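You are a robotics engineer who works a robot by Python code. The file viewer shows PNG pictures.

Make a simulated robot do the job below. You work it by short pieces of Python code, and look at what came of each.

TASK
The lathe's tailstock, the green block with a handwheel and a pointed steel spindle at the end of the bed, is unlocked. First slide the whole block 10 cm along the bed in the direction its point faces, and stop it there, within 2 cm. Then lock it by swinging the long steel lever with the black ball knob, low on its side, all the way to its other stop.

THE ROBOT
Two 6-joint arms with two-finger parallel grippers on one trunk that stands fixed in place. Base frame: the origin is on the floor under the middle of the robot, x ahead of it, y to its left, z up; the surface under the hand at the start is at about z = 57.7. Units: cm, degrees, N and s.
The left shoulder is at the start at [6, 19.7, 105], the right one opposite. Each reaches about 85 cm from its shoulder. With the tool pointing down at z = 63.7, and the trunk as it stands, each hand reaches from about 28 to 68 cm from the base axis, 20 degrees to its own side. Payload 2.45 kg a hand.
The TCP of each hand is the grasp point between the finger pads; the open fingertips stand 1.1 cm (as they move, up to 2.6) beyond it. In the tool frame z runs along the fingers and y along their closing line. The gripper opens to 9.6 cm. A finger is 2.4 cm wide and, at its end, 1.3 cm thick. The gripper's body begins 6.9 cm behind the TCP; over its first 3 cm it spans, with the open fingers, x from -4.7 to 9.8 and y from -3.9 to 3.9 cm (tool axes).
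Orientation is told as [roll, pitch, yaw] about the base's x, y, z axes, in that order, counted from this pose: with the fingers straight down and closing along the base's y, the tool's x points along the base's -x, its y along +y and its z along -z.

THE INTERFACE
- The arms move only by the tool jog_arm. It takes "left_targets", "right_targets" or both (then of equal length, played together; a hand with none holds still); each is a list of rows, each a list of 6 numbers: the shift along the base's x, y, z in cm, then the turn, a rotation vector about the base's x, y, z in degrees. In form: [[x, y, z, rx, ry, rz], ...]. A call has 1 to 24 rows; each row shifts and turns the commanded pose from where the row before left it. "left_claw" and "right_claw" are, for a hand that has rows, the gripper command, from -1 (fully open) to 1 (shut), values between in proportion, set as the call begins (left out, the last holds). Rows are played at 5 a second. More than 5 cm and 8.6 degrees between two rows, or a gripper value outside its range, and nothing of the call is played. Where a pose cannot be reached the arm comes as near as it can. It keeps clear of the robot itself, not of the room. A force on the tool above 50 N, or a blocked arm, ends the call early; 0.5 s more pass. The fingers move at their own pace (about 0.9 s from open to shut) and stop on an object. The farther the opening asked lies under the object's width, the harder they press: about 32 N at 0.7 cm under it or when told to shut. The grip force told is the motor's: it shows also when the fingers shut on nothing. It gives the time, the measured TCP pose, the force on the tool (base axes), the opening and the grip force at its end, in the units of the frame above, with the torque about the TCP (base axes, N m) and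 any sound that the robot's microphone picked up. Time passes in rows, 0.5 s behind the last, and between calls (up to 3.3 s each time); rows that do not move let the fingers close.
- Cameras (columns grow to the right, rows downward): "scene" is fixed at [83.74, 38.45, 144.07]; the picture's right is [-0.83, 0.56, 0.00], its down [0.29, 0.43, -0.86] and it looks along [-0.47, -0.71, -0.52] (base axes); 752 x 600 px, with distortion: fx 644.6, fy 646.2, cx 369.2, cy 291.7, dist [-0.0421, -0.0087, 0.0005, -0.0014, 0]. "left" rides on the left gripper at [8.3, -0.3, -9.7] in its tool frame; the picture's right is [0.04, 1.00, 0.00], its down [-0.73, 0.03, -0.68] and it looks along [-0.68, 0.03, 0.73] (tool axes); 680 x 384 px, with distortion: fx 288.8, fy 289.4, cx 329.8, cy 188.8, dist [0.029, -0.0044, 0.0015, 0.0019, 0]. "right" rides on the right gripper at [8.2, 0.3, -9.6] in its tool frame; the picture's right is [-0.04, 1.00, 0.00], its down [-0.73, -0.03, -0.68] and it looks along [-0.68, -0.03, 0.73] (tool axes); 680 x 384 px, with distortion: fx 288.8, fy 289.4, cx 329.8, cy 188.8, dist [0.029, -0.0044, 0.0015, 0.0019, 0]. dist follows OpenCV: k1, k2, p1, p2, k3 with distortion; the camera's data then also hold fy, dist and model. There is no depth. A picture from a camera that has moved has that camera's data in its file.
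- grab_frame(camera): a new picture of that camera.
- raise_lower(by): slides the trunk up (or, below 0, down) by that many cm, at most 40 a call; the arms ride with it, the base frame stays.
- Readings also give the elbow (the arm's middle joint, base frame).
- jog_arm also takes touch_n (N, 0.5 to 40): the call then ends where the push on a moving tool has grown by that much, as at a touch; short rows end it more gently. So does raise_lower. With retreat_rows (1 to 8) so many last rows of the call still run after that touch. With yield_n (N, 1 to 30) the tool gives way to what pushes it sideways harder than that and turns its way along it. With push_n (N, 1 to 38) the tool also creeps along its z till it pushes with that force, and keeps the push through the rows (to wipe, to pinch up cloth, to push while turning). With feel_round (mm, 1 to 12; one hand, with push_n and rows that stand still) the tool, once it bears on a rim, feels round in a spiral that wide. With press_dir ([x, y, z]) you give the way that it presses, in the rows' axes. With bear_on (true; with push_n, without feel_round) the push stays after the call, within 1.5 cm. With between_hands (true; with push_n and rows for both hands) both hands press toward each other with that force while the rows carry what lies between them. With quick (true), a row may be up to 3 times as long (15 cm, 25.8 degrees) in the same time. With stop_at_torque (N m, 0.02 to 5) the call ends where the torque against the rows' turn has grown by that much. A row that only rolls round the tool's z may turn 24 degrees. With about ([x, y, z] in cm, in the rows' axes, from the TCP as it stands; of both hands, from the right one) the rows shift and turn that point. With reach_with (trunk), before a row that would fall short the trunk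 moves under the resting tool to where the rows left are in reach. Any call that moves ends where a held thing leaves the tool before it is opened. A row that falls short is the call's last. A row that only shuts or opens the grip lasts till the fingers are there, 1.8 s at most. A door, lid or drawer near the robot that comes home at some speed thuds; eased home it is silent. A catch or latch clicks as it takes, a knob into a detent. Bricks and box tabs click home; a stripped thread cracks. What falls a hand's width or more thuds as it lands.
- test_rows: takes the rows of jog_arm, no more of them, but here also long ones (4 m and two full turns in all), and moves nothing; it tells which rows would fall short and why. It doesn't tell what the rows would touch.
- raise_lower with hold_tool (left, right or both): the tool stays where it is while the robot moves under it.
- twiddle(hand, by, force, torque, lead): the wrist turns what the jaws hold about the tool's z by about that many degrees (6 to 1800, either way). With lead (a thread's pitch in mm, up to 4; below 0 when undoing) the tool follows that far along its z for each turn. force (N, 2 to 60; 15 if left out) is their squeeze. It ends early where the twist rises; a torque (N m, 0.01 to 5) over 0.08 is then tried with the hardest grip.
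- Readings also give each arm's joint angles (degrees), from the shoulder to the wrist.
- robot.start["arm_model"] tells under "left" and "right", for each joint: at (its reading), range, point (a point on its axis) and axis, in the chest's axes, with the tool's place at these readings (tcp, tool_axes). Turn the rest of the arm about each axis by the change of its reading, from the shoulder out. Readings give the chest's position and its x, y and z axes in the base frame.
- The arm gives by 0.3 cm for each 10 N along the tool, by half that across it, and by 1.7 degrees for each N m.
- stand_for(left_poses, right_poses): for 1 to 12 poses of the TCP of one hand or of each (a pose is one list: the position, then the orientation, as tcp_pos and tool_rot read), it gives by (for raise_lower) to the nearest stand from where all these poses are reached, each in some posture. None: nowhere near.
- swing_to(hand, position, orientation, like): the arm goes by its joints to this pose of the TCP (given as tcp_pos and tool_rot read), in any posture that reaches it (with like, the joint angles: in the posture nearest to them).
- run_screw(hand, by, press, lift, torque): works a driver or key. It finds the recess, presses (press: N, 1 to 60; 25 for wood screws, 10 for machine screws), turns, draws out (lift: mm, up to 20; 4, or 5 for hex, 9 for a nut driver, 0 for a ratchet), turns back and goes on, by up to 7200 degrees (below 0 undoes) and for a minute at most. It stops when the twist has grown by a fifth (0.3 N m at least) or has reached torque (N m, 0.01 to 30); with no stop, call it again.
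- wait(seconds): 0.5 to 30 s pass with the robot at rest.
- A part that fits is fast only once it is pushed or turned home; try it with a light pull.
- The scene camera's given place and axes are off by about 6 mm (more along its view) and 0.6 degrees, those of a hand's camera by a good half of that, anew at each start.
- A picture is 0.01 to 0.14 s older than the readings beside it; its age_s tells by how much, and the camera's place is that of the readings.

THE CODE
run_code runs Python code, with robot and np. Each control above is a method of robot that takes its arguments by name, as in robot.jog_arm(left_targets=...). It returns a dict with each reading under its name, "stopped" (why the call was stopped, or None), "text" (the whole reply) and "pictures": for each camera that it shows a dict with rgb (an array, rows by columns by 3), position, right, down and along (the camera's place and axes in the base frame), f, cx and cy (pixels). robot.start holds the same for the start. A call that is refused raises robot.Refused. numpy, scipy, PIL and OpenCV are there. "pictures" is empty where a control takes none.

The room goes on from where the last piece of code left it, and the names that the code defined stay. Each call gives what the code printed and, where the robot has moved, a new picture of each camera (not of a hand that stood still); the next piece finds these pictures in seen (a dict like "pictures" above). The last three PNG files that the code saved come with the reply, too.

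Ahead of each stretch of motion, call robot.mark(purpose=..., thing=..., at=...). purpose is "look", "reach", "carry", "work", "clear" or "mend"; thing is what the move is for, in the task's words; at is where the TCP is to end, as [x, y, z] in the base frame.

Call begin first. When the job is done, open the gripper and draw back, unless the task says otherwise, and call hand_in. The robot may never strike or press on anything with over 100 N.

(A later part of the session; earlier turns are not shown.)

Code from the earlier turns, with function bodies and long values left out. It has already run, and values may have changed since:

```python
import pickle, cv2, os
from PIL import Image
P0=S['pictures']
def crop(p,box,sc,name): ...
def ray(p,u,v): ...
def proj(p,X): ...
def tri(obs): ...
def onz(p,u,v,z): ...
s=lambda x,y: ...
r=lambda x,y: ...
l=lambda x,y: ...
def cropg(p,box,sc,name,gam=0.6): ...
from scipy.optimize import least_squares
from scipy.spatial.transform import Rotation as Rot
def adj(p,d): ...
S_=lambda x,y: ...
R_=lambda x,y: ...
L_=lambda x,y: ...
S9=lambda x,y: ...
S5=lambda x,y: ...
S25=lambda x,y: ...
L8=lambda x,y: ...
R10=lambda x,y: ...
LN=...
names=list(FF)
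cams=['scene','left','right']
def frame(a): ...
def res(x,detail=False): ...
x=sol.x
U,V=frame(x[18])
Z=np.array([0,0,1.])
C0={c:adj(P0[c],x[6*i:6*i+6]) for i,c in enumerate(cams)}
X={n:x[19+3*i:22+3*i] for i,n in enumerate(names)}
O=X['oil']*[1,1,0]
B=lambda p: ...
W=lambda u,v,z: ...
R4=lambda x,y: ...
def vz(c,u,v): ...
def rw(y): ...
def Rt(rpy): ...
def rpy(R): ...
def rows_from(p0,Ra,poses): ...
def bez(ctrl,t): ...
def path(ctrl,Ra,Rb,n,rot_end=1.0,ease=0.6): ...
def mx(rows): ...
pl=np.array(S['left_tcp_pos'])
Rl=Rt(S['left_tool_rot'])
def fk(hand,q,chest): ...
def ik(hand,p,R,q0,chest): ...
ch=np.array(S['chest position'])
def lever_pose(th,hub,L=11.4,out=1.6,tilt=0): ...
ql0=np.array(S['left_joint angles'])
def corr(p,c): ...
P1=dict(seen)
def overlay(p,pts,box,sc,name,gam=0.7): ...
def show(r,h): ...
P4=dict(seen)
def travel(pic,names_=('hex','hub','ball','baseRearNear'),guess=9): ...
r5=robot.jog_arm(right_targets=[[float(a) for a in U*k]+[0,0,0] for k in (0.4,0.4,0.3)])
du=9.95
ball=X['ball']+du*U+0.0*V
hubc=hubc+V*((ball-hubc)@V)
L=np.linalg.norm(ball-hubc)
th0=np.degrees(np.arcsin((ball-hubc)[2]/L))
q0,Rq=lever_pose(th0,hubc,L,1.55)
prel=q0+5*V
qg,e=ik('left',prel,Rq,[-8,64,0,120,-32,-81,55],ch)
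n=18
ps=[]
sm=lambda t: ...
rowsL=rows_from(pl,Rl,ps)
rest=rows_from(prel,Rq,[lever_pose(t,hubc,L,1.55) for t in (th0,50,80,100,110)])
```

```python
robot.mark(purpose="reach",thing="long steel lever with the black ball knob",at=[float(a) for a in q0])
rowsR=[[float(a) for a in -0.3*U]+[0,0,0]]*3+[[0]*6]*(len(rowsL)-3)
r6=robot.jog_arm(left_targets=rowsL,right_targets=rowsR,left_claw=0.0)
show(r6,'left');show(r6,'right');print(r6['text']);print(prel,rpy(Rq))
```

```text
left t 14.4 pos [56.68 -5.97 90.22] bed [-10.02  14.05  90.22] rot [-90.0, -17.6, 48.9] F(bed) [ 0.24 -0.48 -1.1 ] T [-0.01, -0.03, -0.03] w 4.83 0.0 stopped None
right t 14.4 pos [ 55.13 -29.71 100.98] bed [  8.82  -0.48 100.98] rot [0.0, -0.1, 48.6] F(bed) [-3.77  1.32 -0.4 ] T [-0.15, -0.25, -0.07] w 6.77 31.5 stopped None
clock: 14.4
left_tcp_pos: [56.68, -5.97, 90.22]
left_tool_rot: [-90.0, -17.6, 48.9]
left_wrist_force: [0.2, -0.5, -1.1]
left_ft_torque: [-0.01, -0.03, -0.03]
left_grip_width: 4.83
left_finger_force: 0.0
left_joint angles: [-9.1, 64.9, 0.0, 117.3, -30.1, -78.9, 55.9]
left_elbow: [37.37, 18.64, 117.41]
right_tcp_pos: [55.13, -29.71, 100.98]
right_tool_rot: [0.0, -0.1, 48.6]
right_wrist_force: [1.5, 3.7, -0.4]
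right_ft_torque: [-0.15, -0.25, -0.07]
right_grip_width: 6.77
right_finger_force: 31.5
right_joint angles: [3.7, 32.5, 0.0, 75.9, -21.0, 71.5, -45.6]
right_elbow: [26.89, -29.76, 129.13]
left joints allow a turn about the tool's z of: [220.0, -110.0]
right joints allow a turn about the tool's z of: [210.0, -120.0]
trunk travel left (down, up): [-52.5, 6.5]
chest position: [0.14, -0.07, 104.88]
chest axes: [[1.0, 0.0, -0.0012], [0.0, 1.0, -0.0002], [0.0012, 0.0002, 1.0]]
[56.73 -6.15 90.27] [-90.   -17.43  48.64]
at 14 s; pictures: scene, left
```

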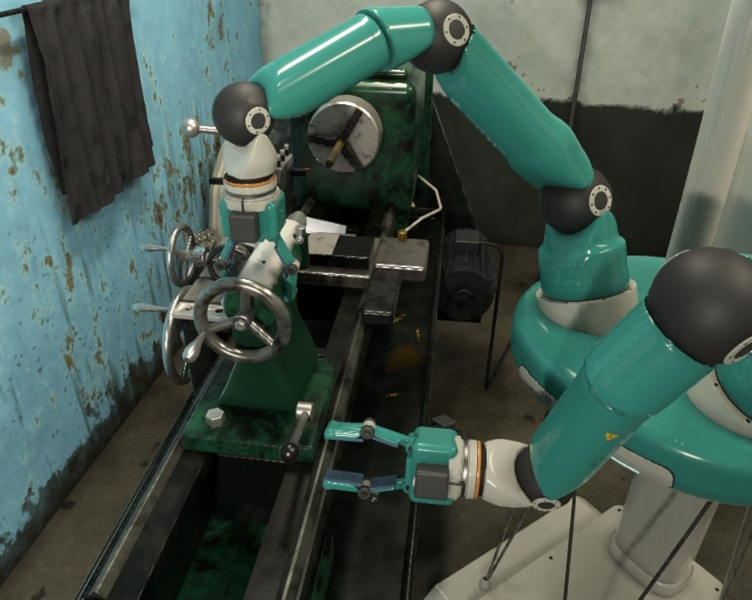

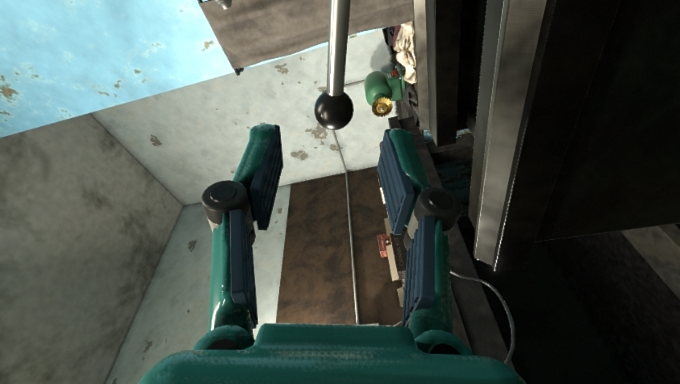

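```python
P6=dict(seen);cl=corr(P6['left'],'left');cs=corr(P6['scene'],'scene')
print(proj(cl,ball),proj(P6['left'],ball),proj(cs,ball))
p6=np.array(r6['left_tcp_pos']);R6=Rt(r6['left_tool_rot'])
pts=[ball+(hubc-ball)*t for t in np.linspace(0,1,12)]
tips=[p6+R6@[a,b,c] for a in(-1.2,1.2) for b in (-2.41,2.41) for c in (0,2.3)]
overlay(cl,pts+tips,(240,0,440,200),5,'a.png')
overlay(cs,pts+tips,(260,380,420,520),6,'b.png')
print(travel(P6['scene'],guess=10))
```

```text
[[330.53 102.59]] [[328.39 107.97]] [[288.46 452.4 ]]
{'hex': array([0.99, 9.9 , 0.05]), 'hub': array([ 0.99, 10.  ,  0.05]), 'ball': array([ 0.84, 10.  ,  0.05]), 'baseRearNear': array([0.94, 9.85, 0.05])}
at 14 s; pictures: a.png, b.png
```

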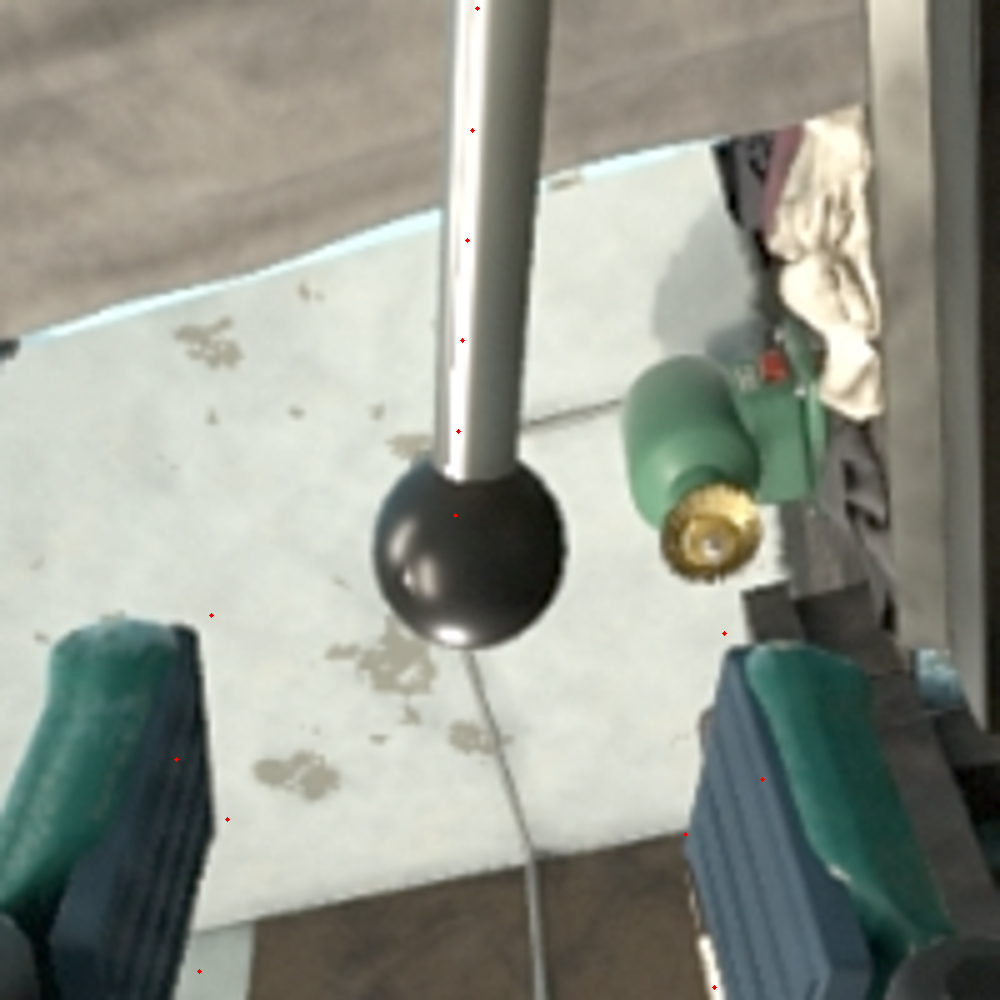

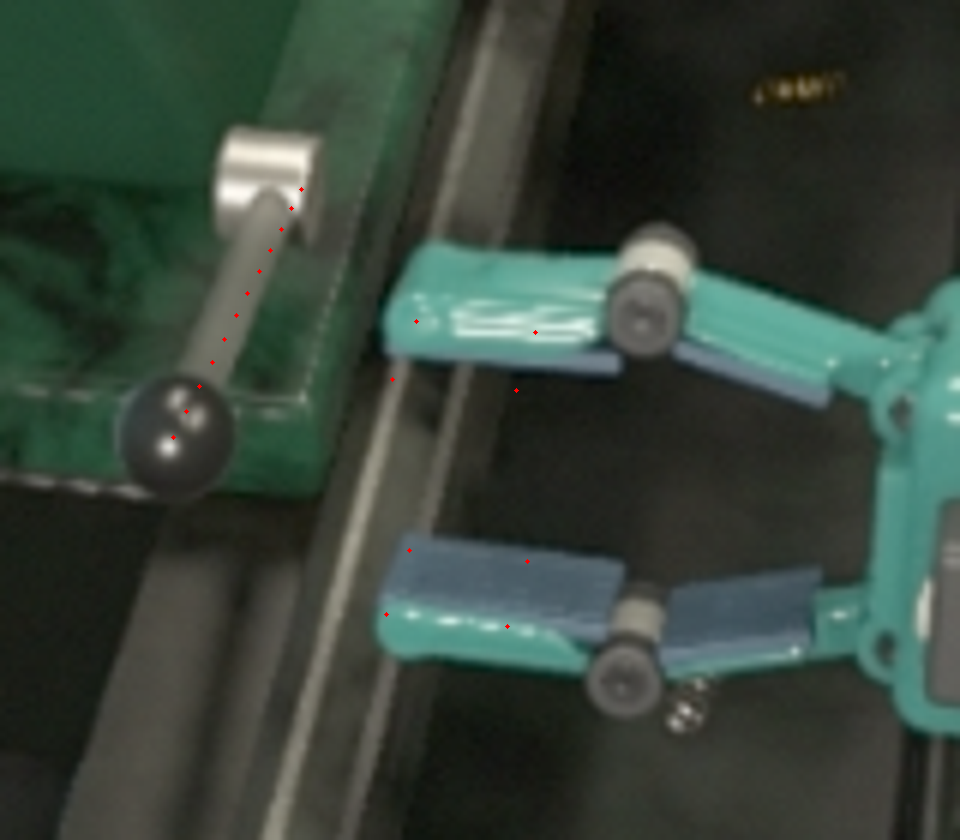

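```python
def corrx(p,c,xx):
    i=cams.index(c);d=xx[6*i:6*i+6]
    if c=='scene': return adj(p,d)
    M0=np.stack([P0[c][k] for k in('right','down','along')],1);M=np.stack([p[k] for k in('right','down','along')],1)
    Q=M@M0.T
    return adj(p,np.r_[Q@d[:3],Q@d[3:]])
LA=lambda a,b:(240+a/5-.4,b/5-.4)
SB=lambda a,b:(260+a/6-.42,380+b/6-.42)
LN['ridge']=LN['ridge'][3:]
def res2(y,detail=False):
    xx=y[:len(x)];dd,tz,hw=y[len(x):]
    out=list(res(xx));Uu,Vv=frame(xx[18]);XX={n:xx[19+3*i:22+3*i] for i,n in enumerate(names)}
    c1=corrx(P1['right'],'right',xx);cl=corrx(P6['left'],'left',xx);cs=corrx(P6['scene'],'scene',xx)
    tip=lambda a,b:p6+R6@[a*hw,b*2.41,tz]
    ob=[(c1,XX['oil'],(200+529/4-.37,400/4-.37),1.5),(c1,XX['hub'],(200+762/4-.37,415/4-.37),1.5),
        (cl,XX['ball']+dd*Uu,LA(471,551),1.2),(cs,XX['ball']+dd*Uu,SB(177,436),.7),(cs,XX['hub']+dd*Uu,SB(270,183),.7),
        (cl,tip(1,-1),LA(197,628),2),(cl,tip(1,1),LA(730,648),2),
        (cs,tip(-1,-1),SB(386,352),1.5),(cs,tip(1,1),SB(408,535),1.5),(cs,tip(-1,1),SB(382,597),1.5)]
    for c,Pn,uv,sg in ob:
        e=proj(c,Pn)[0]-uv
        if detail:print(e)
        out+=list(e/sg)
    out+=[(dd-10.05)/.1,(tz-2.3)/.2,(hw-1.15)/.1]
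    return np.array(out)
s2=least_squares(res2,np.r_[x,10,2.3,1.15],loss='soft_l1');y=s2.x;res2(y,True)
print(y[:18].reshape(3,6),np.degrees(y[18]),y[-3:])
X2={n:y[19+3*i:22+3*i] for i,n in enumerate(names)}
for n in names:print(n,B(X2[n]+y[-3]*U))
print('ball in tool',R6.T@(X2['ball']+y[-3]*U-p6))
```

```text
[-0.1  -0.19]
[-1.34  0.35]
[-0.17 -0.89]
[-0.07  0.  ]
[0.18 0.21]
[0.75 0.53]
[-2.1   0.43]
[0.3  1.42]
[-0.62 -0.54]
[-0.22 -0.29]
[[-0.07  0.34 -0.21  0.42  0.16  0.06]
 [ 0.25 -0.1  -0.16  0.16 -0.13  0.2 ]
 [-0.35  0.05 -0.08  0.13  0.09  0.09]] -131.43680801521555 [9.97 2.27 1.2 ]
ball [-10.14   7.54  90.04]
hub [ 0.85  6.76 86.52]
hubface [ 0.8   7.68 86.54]
hex [-0.12 -5.4  85.17]
oil [  9.84   0.01 103.34]
smallball [ 15.22   3.59 104.12]
smallhub [ 19.69   2.64 103.76]
baseRearNear [-2.93  8.2  83.73]
baseFrontNear [15.7   8.24 83.76]
colRearNear [ 3.25  5.57 84.29]
ball in tool [-0.03  0.2   6.51]
at 14 s; pictures: none, as the robot has not moved
```

```python
ball=X2['ball']+y[-3]*U;hubc=X2['hub']+y[-3]*U;hubc=hubc+V*((ball-hubc)@V)
L=np.linalg.norm(ball-hubc);th0=np.degrees(np.arcsin((ball-hubc)[2]/L));print(L,th0)
gq=ball+1.4*V;d=gq-p6
robot.mark(purpose="reach",thing="long steel lever with the black ball knob",at=[float(a) for a in gq])
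r7=robot.jog_arm(left_targets=[[float(a) for a in d*k]+[0,0,0] for k in (.2,.32,.3,.18)]);show(r7,'left')
if r7['stopped'] is None and np.linalg.norm(r7['left_wrist_force'])<4:
    r8=robot.jog_arm(left_targets=[[0]*6],left_claw=1);show(r8,'left');show(r8,'right')
print(B(gq))
```

```text
11.538989818200038 17.785594526649767
left t 15.7 pos [60.42 -9.27 90.02] bed [-10.01   9.06  90.02] rot [-89.9, -17.5, 48.6] F(bed) [-0.51  0.18  0.6 ] T [0.0, 0.01, 0.03] w 4.83 0.1 stopped None
left t 16.6 pos [60.42 -9.26 90.  ] bed [-10.02   9.07  90.  ] rot [-89.7, -17.4, 48.5] F(bed) [-0.55  1.95  0.8 ] T [-0.05, -0.06, -0.03] w 2.36 32.1 stopped None
right t 16.6 pos [ 55.12 -29.72 100.98] bed [  8.84  -0.47 100.98] rot [0.0, -0.1, 48.6] F(bed) [-2.74  1.88 -0.5 ] T [-0.51, -0.75, -0.17] w 6.77 32.3 stopped None
[-10.14   8.94  90.04]
at 17 s; pictures: scene, left
```

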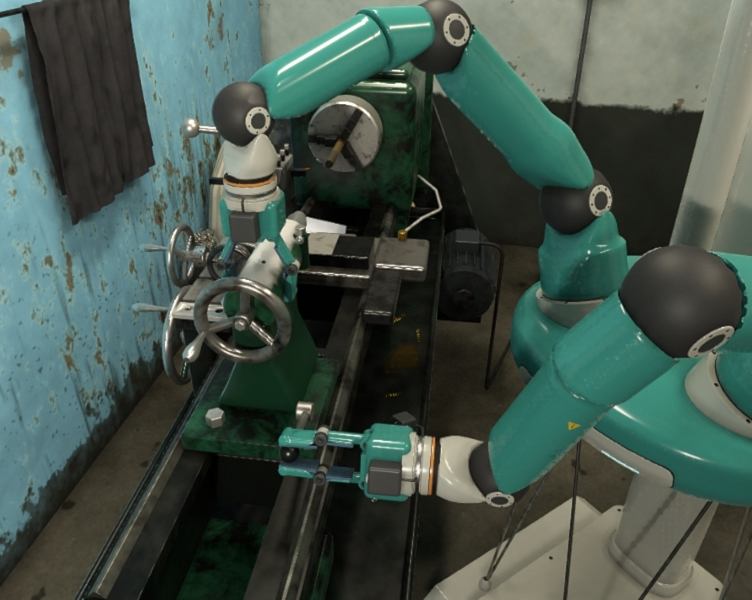

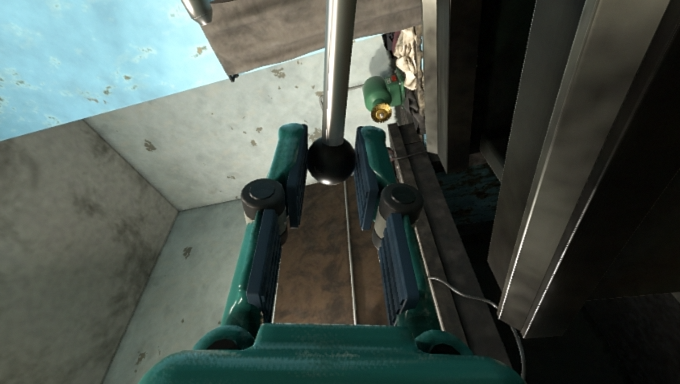

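```python
p8=np.array(r8['left_tcp_pos']);P8=dict(seen)
def arcpos(dth): return hubc+Rot.from_rotvec(-V*np.radians(dth)).apply(p8-hubc)
def ang(r):
    b=np.array(r['left_tcp_pos'])-hubc;return np.degrees(np.arctan2(b[2],-b@U)),np.hypot(b[2],b@U)
def arc_rows(a,b,n):
    t=np.linspace(a,b,n+1)
    return [[float(k) for k in np.r_[arcpos(t[i+1])-arcpos(t[i]),-V*(t[i+1]-t[i])]] for i in range(n)]
def lev(r):
    a,rad=ang(r);f=np.array(r['left_wrist_force']);t=np.radians(a)
    e=-U*np.cos(t)+Z*np.sin(t);tg=U*np.sin(t)+Z*np.cos(t)
    print('angle %.1f radius %.2f  F tang %.1f rad %.1f side %.1f'%(a,rad,f@tg,f@e,f@V))
lev(r8)
robot.mark(purpose="work",thing="long steel lever with the black ball knob",at=[float(a) for a in arcpos(56)])
r9=robot.jog_arm(left_targets=arc_rows(0,56,14),touch_n=20)
show(r9,'left');show(r9,'right');lev(r9);print(r9['text'])
```

```text
angle 17.8 radius 11.41  F tang 0.6 rad 0.8 side 1.9
left t 21.7 pos [ 56.47 -13.91  96.81] bed [-3.92  8.96 96.81] rot [-88.4, -69.2, 47.6] F(bed) [ 1.54  1.44 -1.8 ] T [0.19, -0.07, 0.11] w 2.36 31.7 stopped stopped in row 14 (left hand): the force on the tool changed by as much as was asked; the commanded pose now lies on the row's line, as far along as the tool got
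right t 21.7 pos [ 55.12 -29.72 100.96] bed [  8.84  -0.47 100.96] rot [0.3, -0.1, 48.6] F(bed) [-3.53 -0.22 -0.6 ] T [0.12, 0.28, 0.04] w 6.77 32.5 stopped stopped in row 14 (left hand): the force on the tool changed by as much as was asked; the commanded pose now lies on the row's line, as far along as the tool got
angle 65.1 radius 11.34  F tang 0.6 rad -2.3 side 1.4
clock: 21.7
left_tcp_pos: [56.47, -13.91, 96.81]
left_tool_rot: [-88.4, -69.2, 47.6]
left_wrist_force: [-2.1, -0.2, -1.8]
left_ft_torque: [0.19, -0.07, 0.11]
left_grip_width: 2.36
left_finger_force: 31.7
left_joint angles: [-24.6, 59.1, 0.0, 115.3, -14.8, -71.2, 6.7]
left_elbow: [33.72, 12.66, 122.62]
right_tcp_pos: [55.12, -29.72, 100.96]
right_tool_rot: [0.3, -0.1, 48.6]
right_wrist_force: [2.5, 2.5, -0.6]
right_ft_torque: [0.12, 0.28, 0.04]
right_grip_width: 6.77
right_finger_force: 32.5
right_joint angles: [3.7, 32.7, 0.0, 75.6, -20.9, 71.7, -45.6]
right_elbow: [26.99, -29.99, 128.94]
left joints allow a turn about the tool's z of: [180.0, -160.0]
trunk travel left (down, up): [-52.5, 6.5]
chest position: [0.12, -0.07, 104.9]
chest axes: [[1.0, 0.0, -0.0011], [0.0, 1.0, -0.0001], [0.0011, 0.0001, 1.0]]
stopped in row 14 (left hand): the force on the tool changed by as much as was asked; the commanded pose now lies on the row's line, as far along as the tool got
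at 22 s; pictures: scene, left
```

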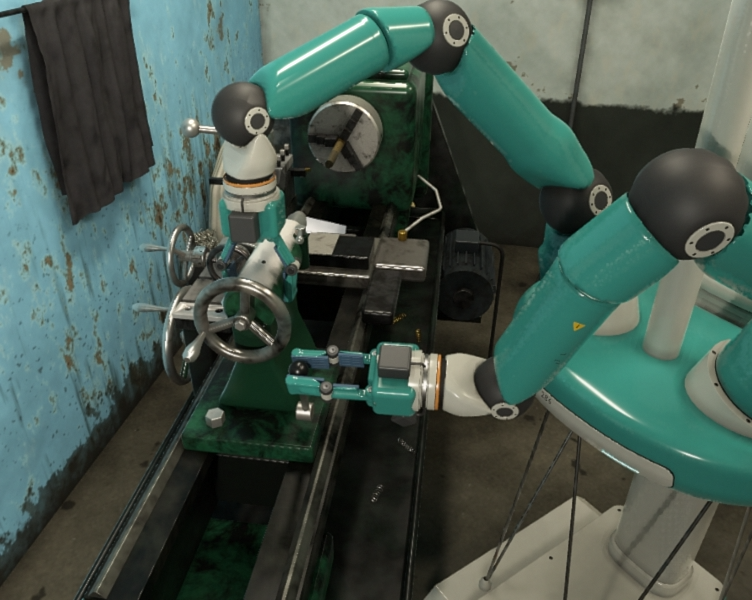

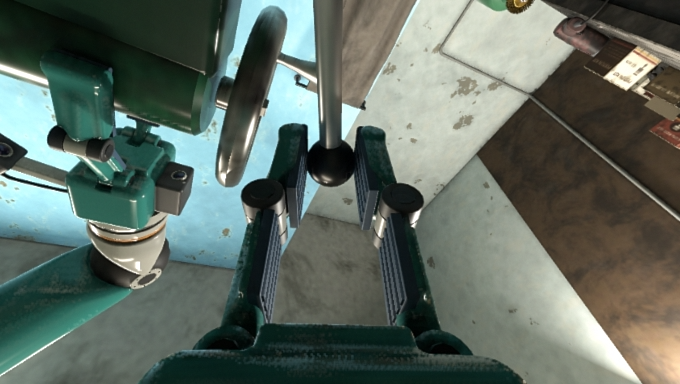

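```python
P9=dict(seen)
def ball_angle(pic,guess):
    cs=corrx(pic,'scene',y)
    g=cv2.cvtColor(pic['rgb'],cv2.COLOR_RGB2GRAY).astype(np.float32)
    return cs
def tang(a): t=np.radians(a);return U*np.sin(t)+Z*np.cos(t)
log=[];r=r9
for i in range(2):
    a,_=ang(r)
    r=robot.jog_arm(left_targets=[[float(k) for k in 0.4*tang(a+1)]+[0,0,0]]*2)
    lev(r);print(r['stopped'],r['left_tool_rot'],[l_ for l_ in r['text'].split('\n') if 'sound' in l_ or 'hear' in l_ or 'click' in l_])
    log.append(r)
    if np.linalg.norm(r['left_wrist_force'])>24 or r['stopped']:break
show(r,'left');show(r,'right')
```

```text
angle 65.2 radius 11.35  F tang -15.0 rad -4.7 side 3.6
None [-88.3, -69.1, 47.5] []
angle 66.8 radius 11.43  F tang -25.8 rad -6.9 side 4.5
None [-86.7, -68.8, 47.0] []
left t 22.9 pos [ 56.29 -14.1   97.02] bed [-3.66  8.97 97.02] rot [-86.7, -68.8, 47.0] F(bed) [-20.97   4.48 -16.5 ] T [0.16, 0.16, 0.39] w 2.36 31.7 stopped None
right t 22.9 pos [ 55.13 -29.72 100.94] bed [  8.83  -0.48 100.94] rot [0.3, 0.1, 48.6] F(bed) [1.09 1.84 0.6 ] T [0.14, 0.21, 0.03] w 6.77 31.5 stopped None
at 23 s; pictures: scene
```

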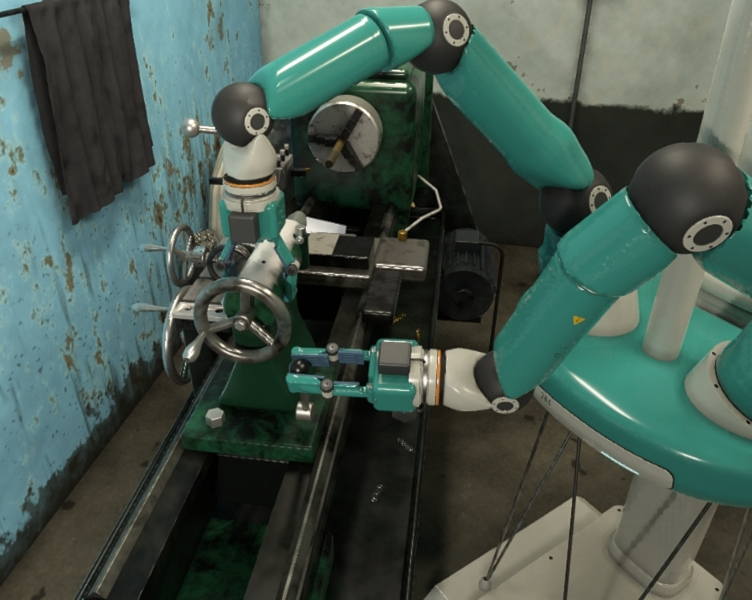

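```python
P10=dict(seen)
cs=corrx(P10['scene'],'scene',y)
def bpos(a): t=np.radians(a);return hubc+L*(-U*np.cos(t)+Z*np.sin(t))
print([(a,proj(cs,bpos(a))[0]) for a in (63,65,67,69,71)])
def side(pics,box,sc,name,gam=.6):
    ims=[np.array(Image.fromarray((255*(p['rgb']/255.)**gam).astype(np.uint8)).crop(box).resize(((box[2]-box[0])*sc,(box[3]-box[1])*sc),Image.BICUBIC)) for p in pics]
    Image.fromarray(np.hstack(ims)).save(name)
side([P9['scene'],P10['scene']],(270,335,335,430),9,'a.png')
lf=robot.grab_frame(camera='left')['pictures']['left']
side([P9['left'],lf],(180,0,420,240),3,'b.png')
```

```text
[(63, array([297.27, 374.04])), (65, array([297.91, 370.89])), (67, array([298.55, 367.82])), (69, array([299.21, 364.83])), (71, array([299.88, 361.91]))]
at 23 s; pictures: a.png, b.png
```

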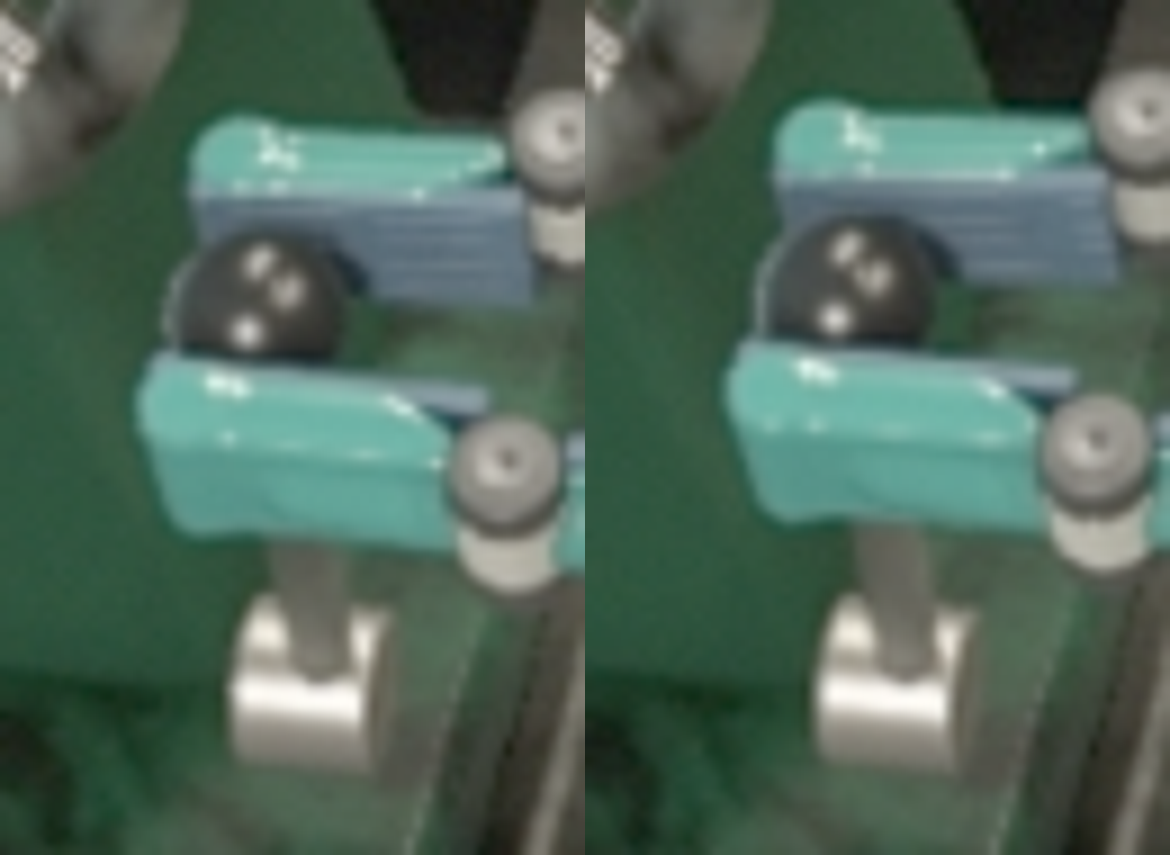

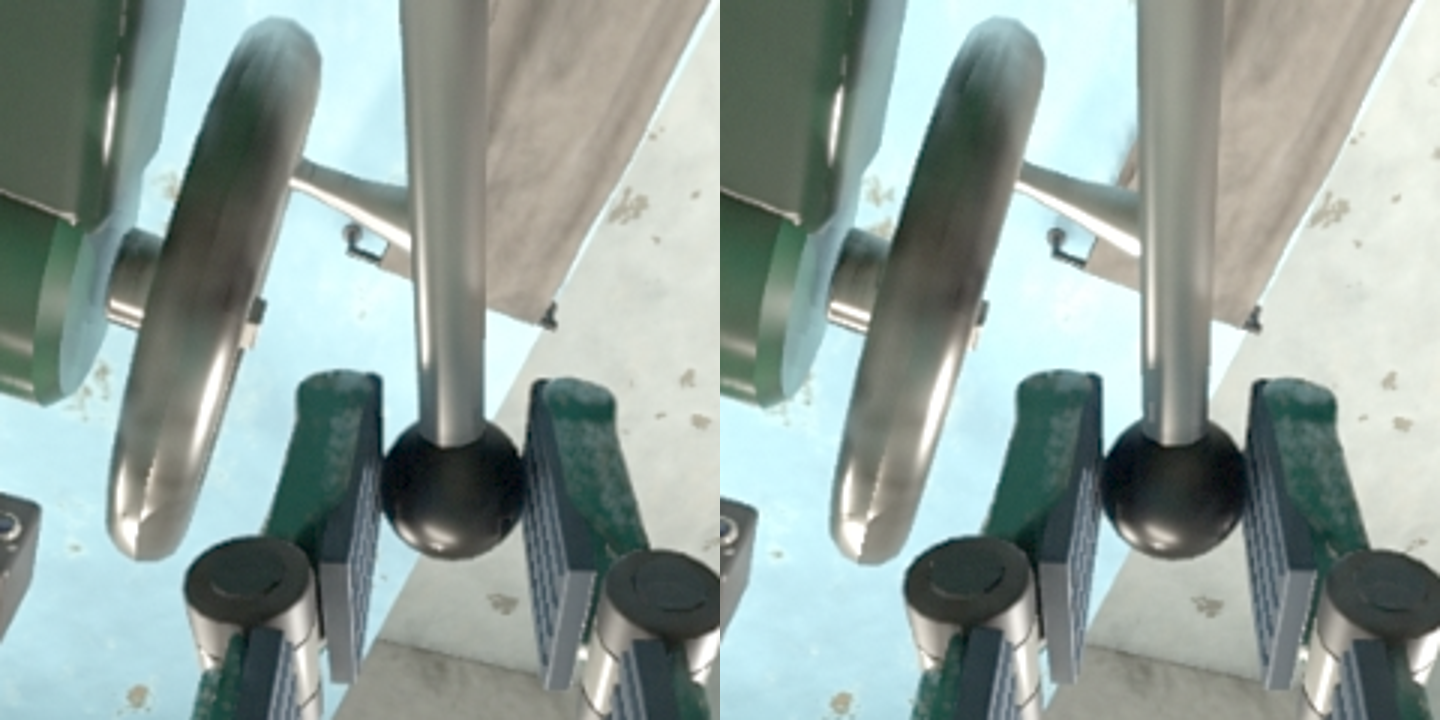

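```python
def ballshift(pic):
    g0=cv2.cvtColor(P9['scene']['rgb'],cv2.COLOR_RGB2GRAY).astype(np.float32);g1=cv2.cvtColor(pic['rgb'],cv2.COLOR_RGB2GRAY).astype(np.float32)
    c0=proj(cs,bpos(65.5))[0]
    a=cv2.getRectSubPix(g0,(13,11),(float(c0[0]),float(c0[1]-2)));a=a-a.mean();a/=np.linalg.norm(a)
    best=[]
    for t in np.arange(60,100,.1):
        c=proj(cs,bpos(t))[0]
        for dx in(-.5,0,.5):
            b=cv2.getRectSubPix(g1,(13,11),(float(c[0]+dx),float(c[1]-2)));b=b-b.mean();b/=np.linalg.norm(b)
            best.append((float((a*b).sum()),t,dx))
    return np.round(max(best),2)
print(ballshift(P10['scene']))
for i in range(2):
    a,_=ang(r)
    r=robot.jog_arm(left_targets=[[float(k) for k in 0.3*tang(a+3)]+[0,0,0]]*2)
    lev(r);print(r['stopped'],r['left_tool_rot'],r['left_grip_width'],ballshift(r['pictures']['scene']))
    log.append(r)
    if np.linalg.norm(r['left_wrist_force'])>33 or r['stopped']:break
show(r,'left');show(r,'right');print(r['text'])
```

```text
[ 0.99 66.5   0.  ]
angle 69.5 radius 11.48  F tang -25.5 rad -5.0 side 3.0
Traceback (most recent call last):
  File "code24", line 17, in <module>
    lev(r);print(r['stopped'],r['left_tool_rot'],r['left_grip_width'],ballshift(r['pictures']['scene']))
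                                                                                ~~~~~~~~~~~~~^^^^^^^^^
KeyError: 'scene'
at 24 s; pictures: scene, left
```

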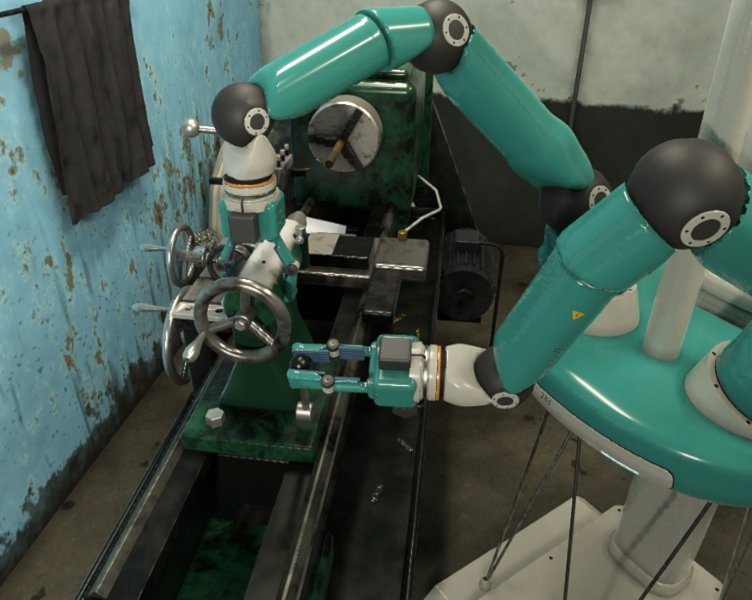

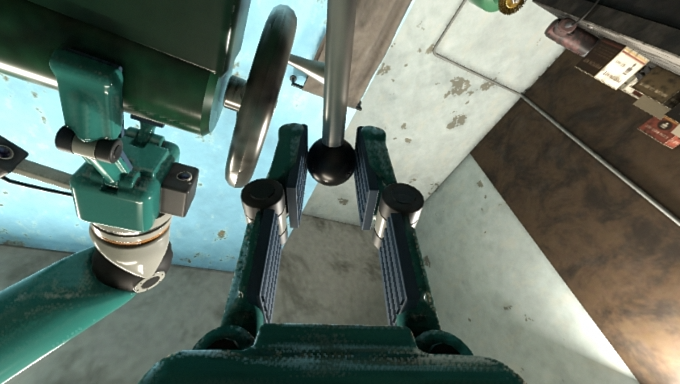

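```python
print(ballshift(seen['scene']))
a,_=ang(r)
rows=[[float(k) for k in np.r_[11.4*np.radians(3)*tang(a+3*i+1.5),-V*3]] for i in range(9)]
robot.mark(purpose="work",thing="long steel lever with the black ball knob",at=[float(k) for k in arcpos(a+27-17.8)])
r11=robot.jog_arm(left_targets=rows,touch_n=13)
lev(r11);show(r11,'left');show(r11,'right');print(r11['text'])
print(ballshift(robot.grab_frame(camera='scene')['pictures']['scene']))
```

```text
[ 0.99 69.1   0.  ]
angle 77.5 radius 11.33  F tang -5.3 rad -3.4 side -2.3
left t 25.4 pos [ 54.92 -15.62  97.58] bed [-1.61  8.99 97.58] rot [-82.1, -79.4, 43.5] F(bed) [-4.46 -2.34 -4.5 ] T [0.2, -0.04, 0.21] w 2.36 31.2 stopped stopped in row 5 (left hand): the force on the tool changed by as much as was asked; the commanded pose now lies on the row's line, as far along as the tool got
right t 25.4 pos [ 55.17 -29.67 100.89] bed [  8.77  -0.48 100.89] rot [0.4, 0.1, 48.6] F(bed) [-4.76  1.26  0.  ] T [-0.51, -0.68, -0.15] w 6.77 31.4 stopped stopped in row 5 (left hand): the force on the tool changed by as much as was asked; the commanded pose now lies on the row's line, as far along as the tool got
clock: 25.4
left_tcp_pos: [54.92, -15.62, 97.58]
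left_tool_rot: [-82.1, -79.4, 43.5]
left_wrist_force: [4.7, 1.8, -4.5]
left_ft_torque: [0.2, -0.04, 0.21]
left_grip_width: 2.36
left_finger_force: 31.2
left_joint angles: [-29.9, 58.4, 0.0, 116.9, -6.7, -71.7, -5.0]
left_elbow: [32.3, 10.63, 123.81]
right_tcp_pos: [55.17, -29.67, 100.89]
right_tool_rot: [0.4, 0.1, 48.6]
right_wrist_force: [2.2, 4.4, 0.0]
right_ft_torque: [-0.51, -0.68, -0.15]
right_grip_width: 6.77
right_finger_force: 31.4
right_joint angles: [3.8, 32.6, 0.0, 75.9, -20.9, 71.6, -45.6]
right_elbow: [27.1, -29.85, 129.35]
left joints allow a turn about the tool's z of: [160.0, -170.0]
trunk travel left (down, up): [-52.5, 6.5]
chest position: [0.25, 0.04, 104.86]
chest axes: [[1.0, 0.0001, -0.0019], [-0.0001, 1.0, -0.0004], [0.0019, 0.0004, 1.0]]
stopped in row 5 (left hand): the force on the tool changed by as much as was asked; the commanded pose now lies on the row's line, as far along as the tool got
[ 0.67 77.8   0.  ]
at 25 s; pictures: scene, left
```

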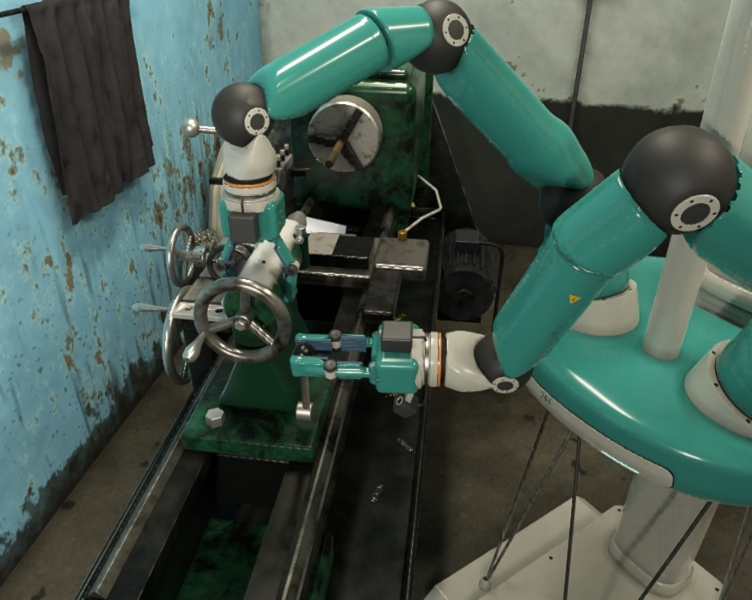

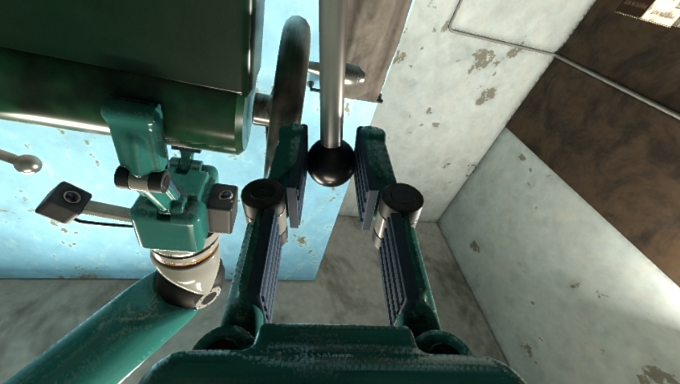

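```python
P11=dict(seen)
side([P4['scene'],P11['scene']],(185,260,345,440),4,'a.png')
cl=corrx(P11['left'],'left',y)
pts=[W(-9+9.95,-0.3+6.1*np.cos(t),99.95+6.1*np.sin(t)) for t in np.linspace(-1.6,1.6,30)]
overlay(cl,pts,(220,0,420,220),5,'b.png')
p=np.array(r11['left_tcp_pos']);R=Rt(r11['left_tool_rot'])
for a in(-1.2,1.2):
    for b in(-2.5,-1.18):
        q=B(p+R@[a,b,2.6]);print(q,'gap to wheel',np.hypot(np.hypot(q[1]+.3,q[2]-100.0)-5.34,q[0]-0.95)-.8)
print(travel(P11['scene'],names_=('hex','baseRearNear'),guess=10))
```

```text
[ 0.5   6.25 99.15] gap to wheel 0.5438030749424787
[-0.79  6.32 98.91] gap to wheel 1.4149339252871378
[ 0.94  6.29 96.79] gap to wheel 1.1920592041343887
[-0.35  6.36 96.55] gap to wheel 1.7212327788050474
{'hex': array([0.98, 9.9 , 0.05]), 'baseRearNear': array([0.9 , 9.85, 0.05])}
at 25 s; pictures: a.png, b.png
```

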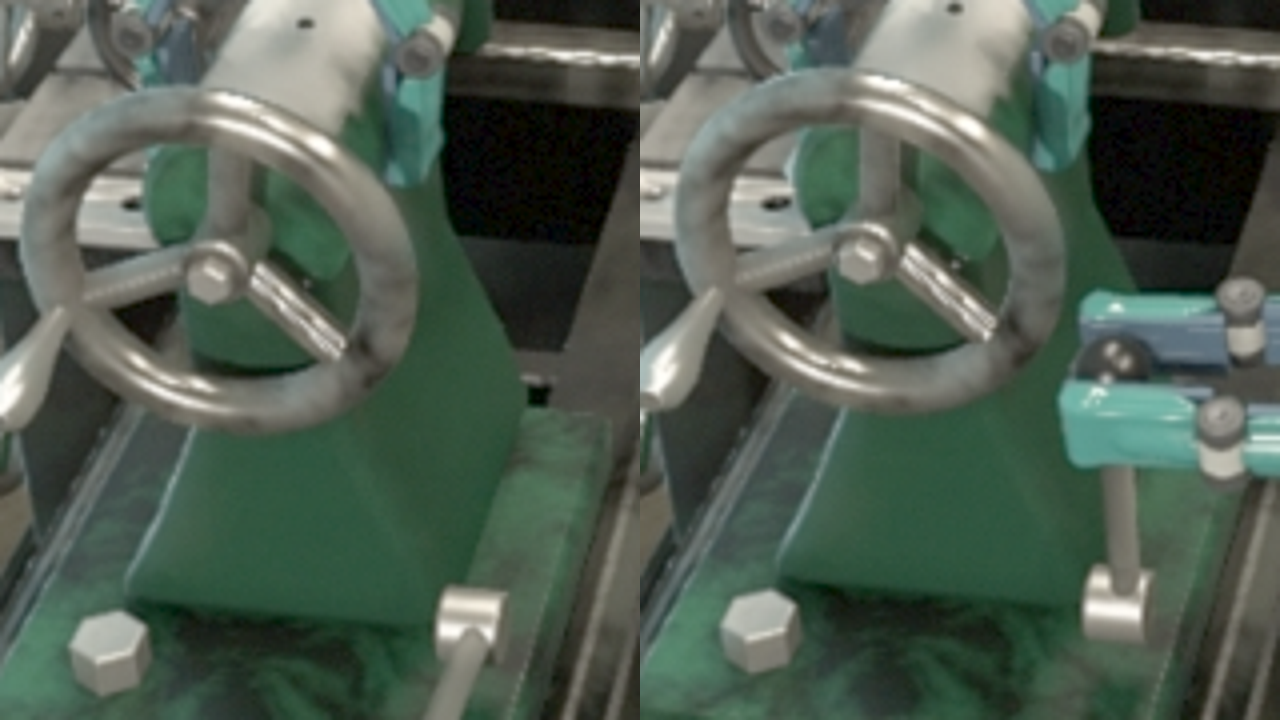

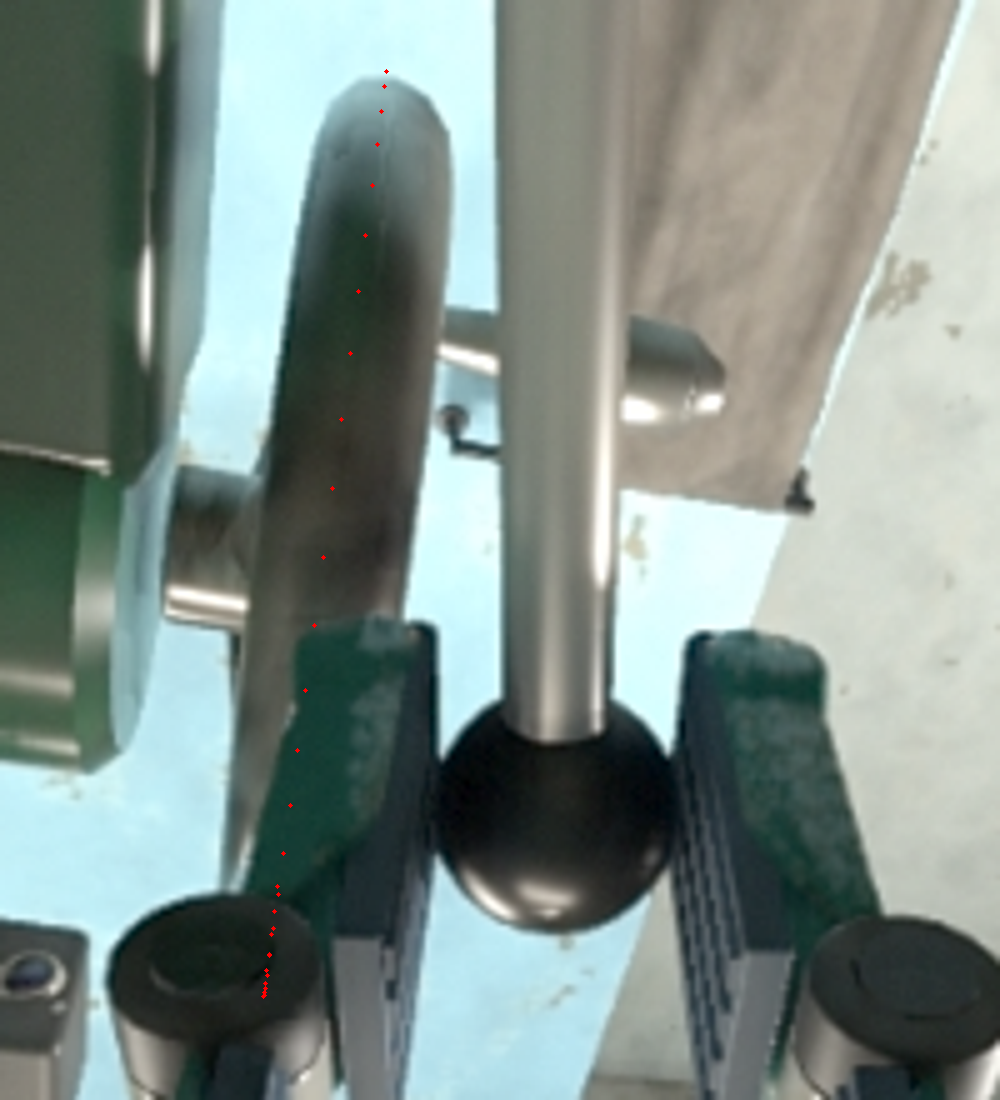

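```python
r12=robot.jog_arm(left_targets=[[float(k) for k in s_*tang(79)]+[0,0,0] for s_ in (.6,.5,.35,.2,0)])
lev(r12);show(r12,'left');show(r12,'right')
P12=robot.grab_frame(camera='scene')['pictures']['scene']
side([P11['scene'],P12],(275,320,335,430),9,'a.png')
```

```text
angle 78.0 radius 11.27  F tang -36.8 rad -2.3 side -1.6
left t 26.4 pos [ 54.86 -15.72  97.54] bed [-1.5   8.97 97.54] rot [-81.3, -78.3, 44.8] F(bed) [-35.54  -1.62  -9.9 ] T [0.04, 0.18, 0.33] w 2.36 32.1 stopped None
right t 26.4 pos [ 55.18 -29.67 100.88] bed [  8.76  -0.49 100.88] rot [0.4, 0.3, 48.5] F(bed) [ 1.57  0.88 -0.1 ] T [-0.5, -0.62, -0.13] w 6.77 32.0 stopped None
at 26 s; pictures: scene, a.png
```

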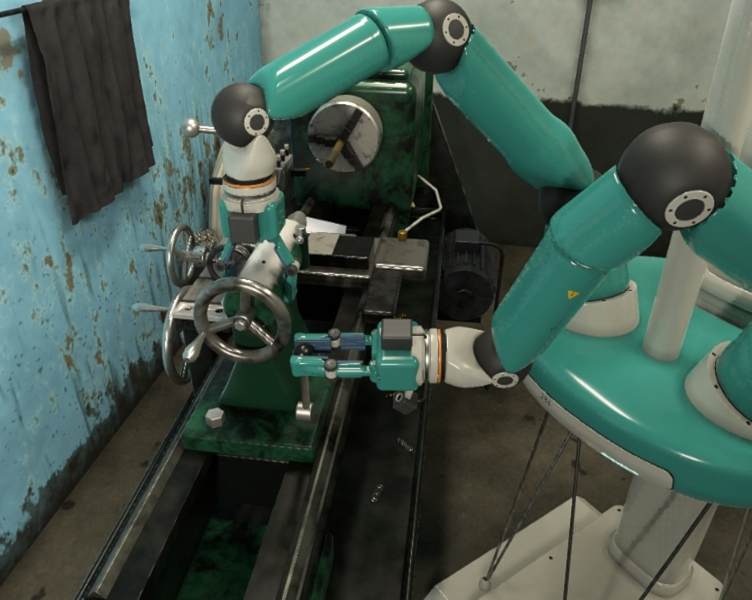

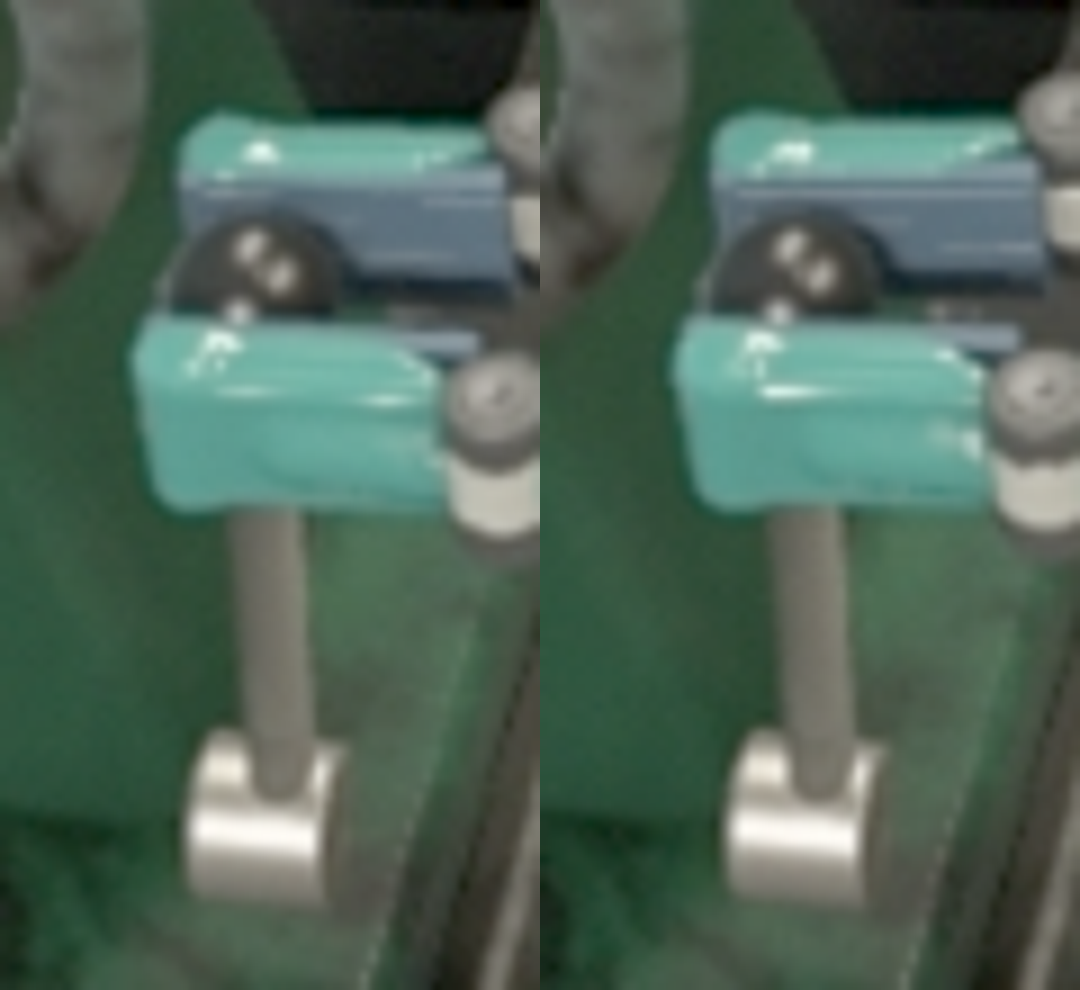

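```python
ease=[[float(k) for k in -s_*tang(79)]+[0,0,0] for s_ in (.6,.7,.5)]
pl2=np.zeros(3)
outL=path([pl2,5*V,6*V-8*U+3*Z],np.eye(3),np.eye(3),8)
outR=path([pl2,9*Z,13*Z+2*V],np.eye(3),np.eye(3),8)
rl=[[0]*6]*3+rows_from(pl2,np.eye(3),outL);rr=[[0]*6]*3+rows_from(pl2,np.eye(3),outR)
print([B(O+a) for a,_ in outL])
print(robot.test_rows(left_targets=ease+rl,right_targets=[[0]*6]*3+rr)['text'])
```

```text
[array([-0.05,  0.73,  0.02]), array([-0.3 ,  1.79,  0.11]), array([-0.92,  2.94,  0.35]), array([-2.  ,  4.  ,  0.75]), array([-3.49,  4.86,  1.31]), array([-5.2 ,  5.46,  1.95]), array([-6.83,  5.83,  2.56]), array([-8.,  6.,  3.])]
every row is in reach
at 26 s; pictures: scene
```

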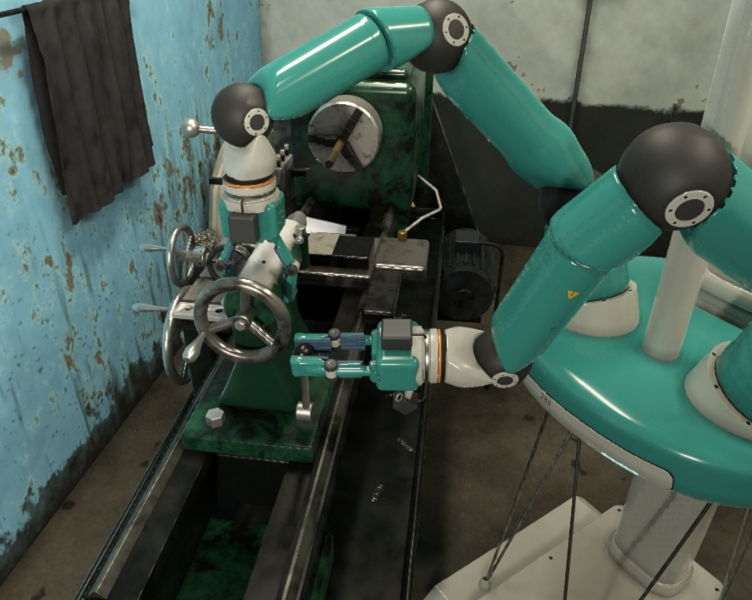

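```python
robot.mark(purpose="clear",thing="lever and tailstock",at=[float(k) for k in np.array(r12['left_tcp_pos'])+outL[-1][0]])
r13=robot.jog_arm(left_targets=ease);lev(r13)
if np.linalg.norm(r13['left_wrist_force'])<12:
    r14=robot.jog_arm(left_targets=rl,right_targets=rr,left_claw=-1,right_claw=-1)
    show(r14,'left');show(r14,'right');print(r14['text'])
```

```text
angle 77.7 radius 11.37  F tang -2.9 rad 0.2 side -0.7
left t 31.8 pos [ 55.53  -5.75 100.59] bed [ -9.42  15.06 100.59] rot [-83.7, -79.3, 44.8] F(bed) [ 0.29 -0.12  0.2 ] T [0.02, -0.02, -0.01] w 9.52 0.0 stopped None
right t 31.8 pos [ 53.32 -28.5  114.05] bed [  9.11   1.68 114.05] rot [0.3, 0.1, 48.6] F(bed) [ 0.11  0.57 -0.5 ] T [-0.01, -0.03, 0.02] w 9.6 0.0 stopped None
clock: 31.8
left_tcp_pos: [55.53, -5.75, 100.59]
left_tool_rot: [-83.7, -79.3, 44.8]
left_wrist_force: [-0.1, -0.3, 0.2]
left_ft_torque: [0.02, -0.02, -0.01]
left_grip_width: 9.52
left_finger_force: 0.0
left_joint angles: [-16.6, 46.6, 0.0, 126.7, -20.9, -70.2, -2.8]
left_elbow: [31.66, 19.46, 126.6]
right_tcp_pos: [53.32, -28.5, 114.05]
right_tool_rot: [0.3, 0.1, 48.6]
right_wrist_force: [-0.5, 0.3, -0.5]
right_ft_torque: [-0.01, -0.03, 0.02]
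right_grip_width: 9.6
right_finger_force: 0.0
right_joint angles: [-2.9, 28.5, 0.0, 59.0, -19.9, 93.5, -46.6]
right_elbow: [25.3, -28.61, 131.14]
left joints allow a turn about the tool's z of: [170.0, -170.0]
right joints allow a turn about the tool's z of: [210.0, -120.0]
trunk travel left (down, up): [-52.5, 6.5]
chest position: [0.07, -0.03, 104.82]
chest axes: [[1.0, 0.0, -0.0006], [0.0, 1.0, 0.0], [0.0006, 0.0, 1.0]]
at 32 s; pictures: scene, right, left
```

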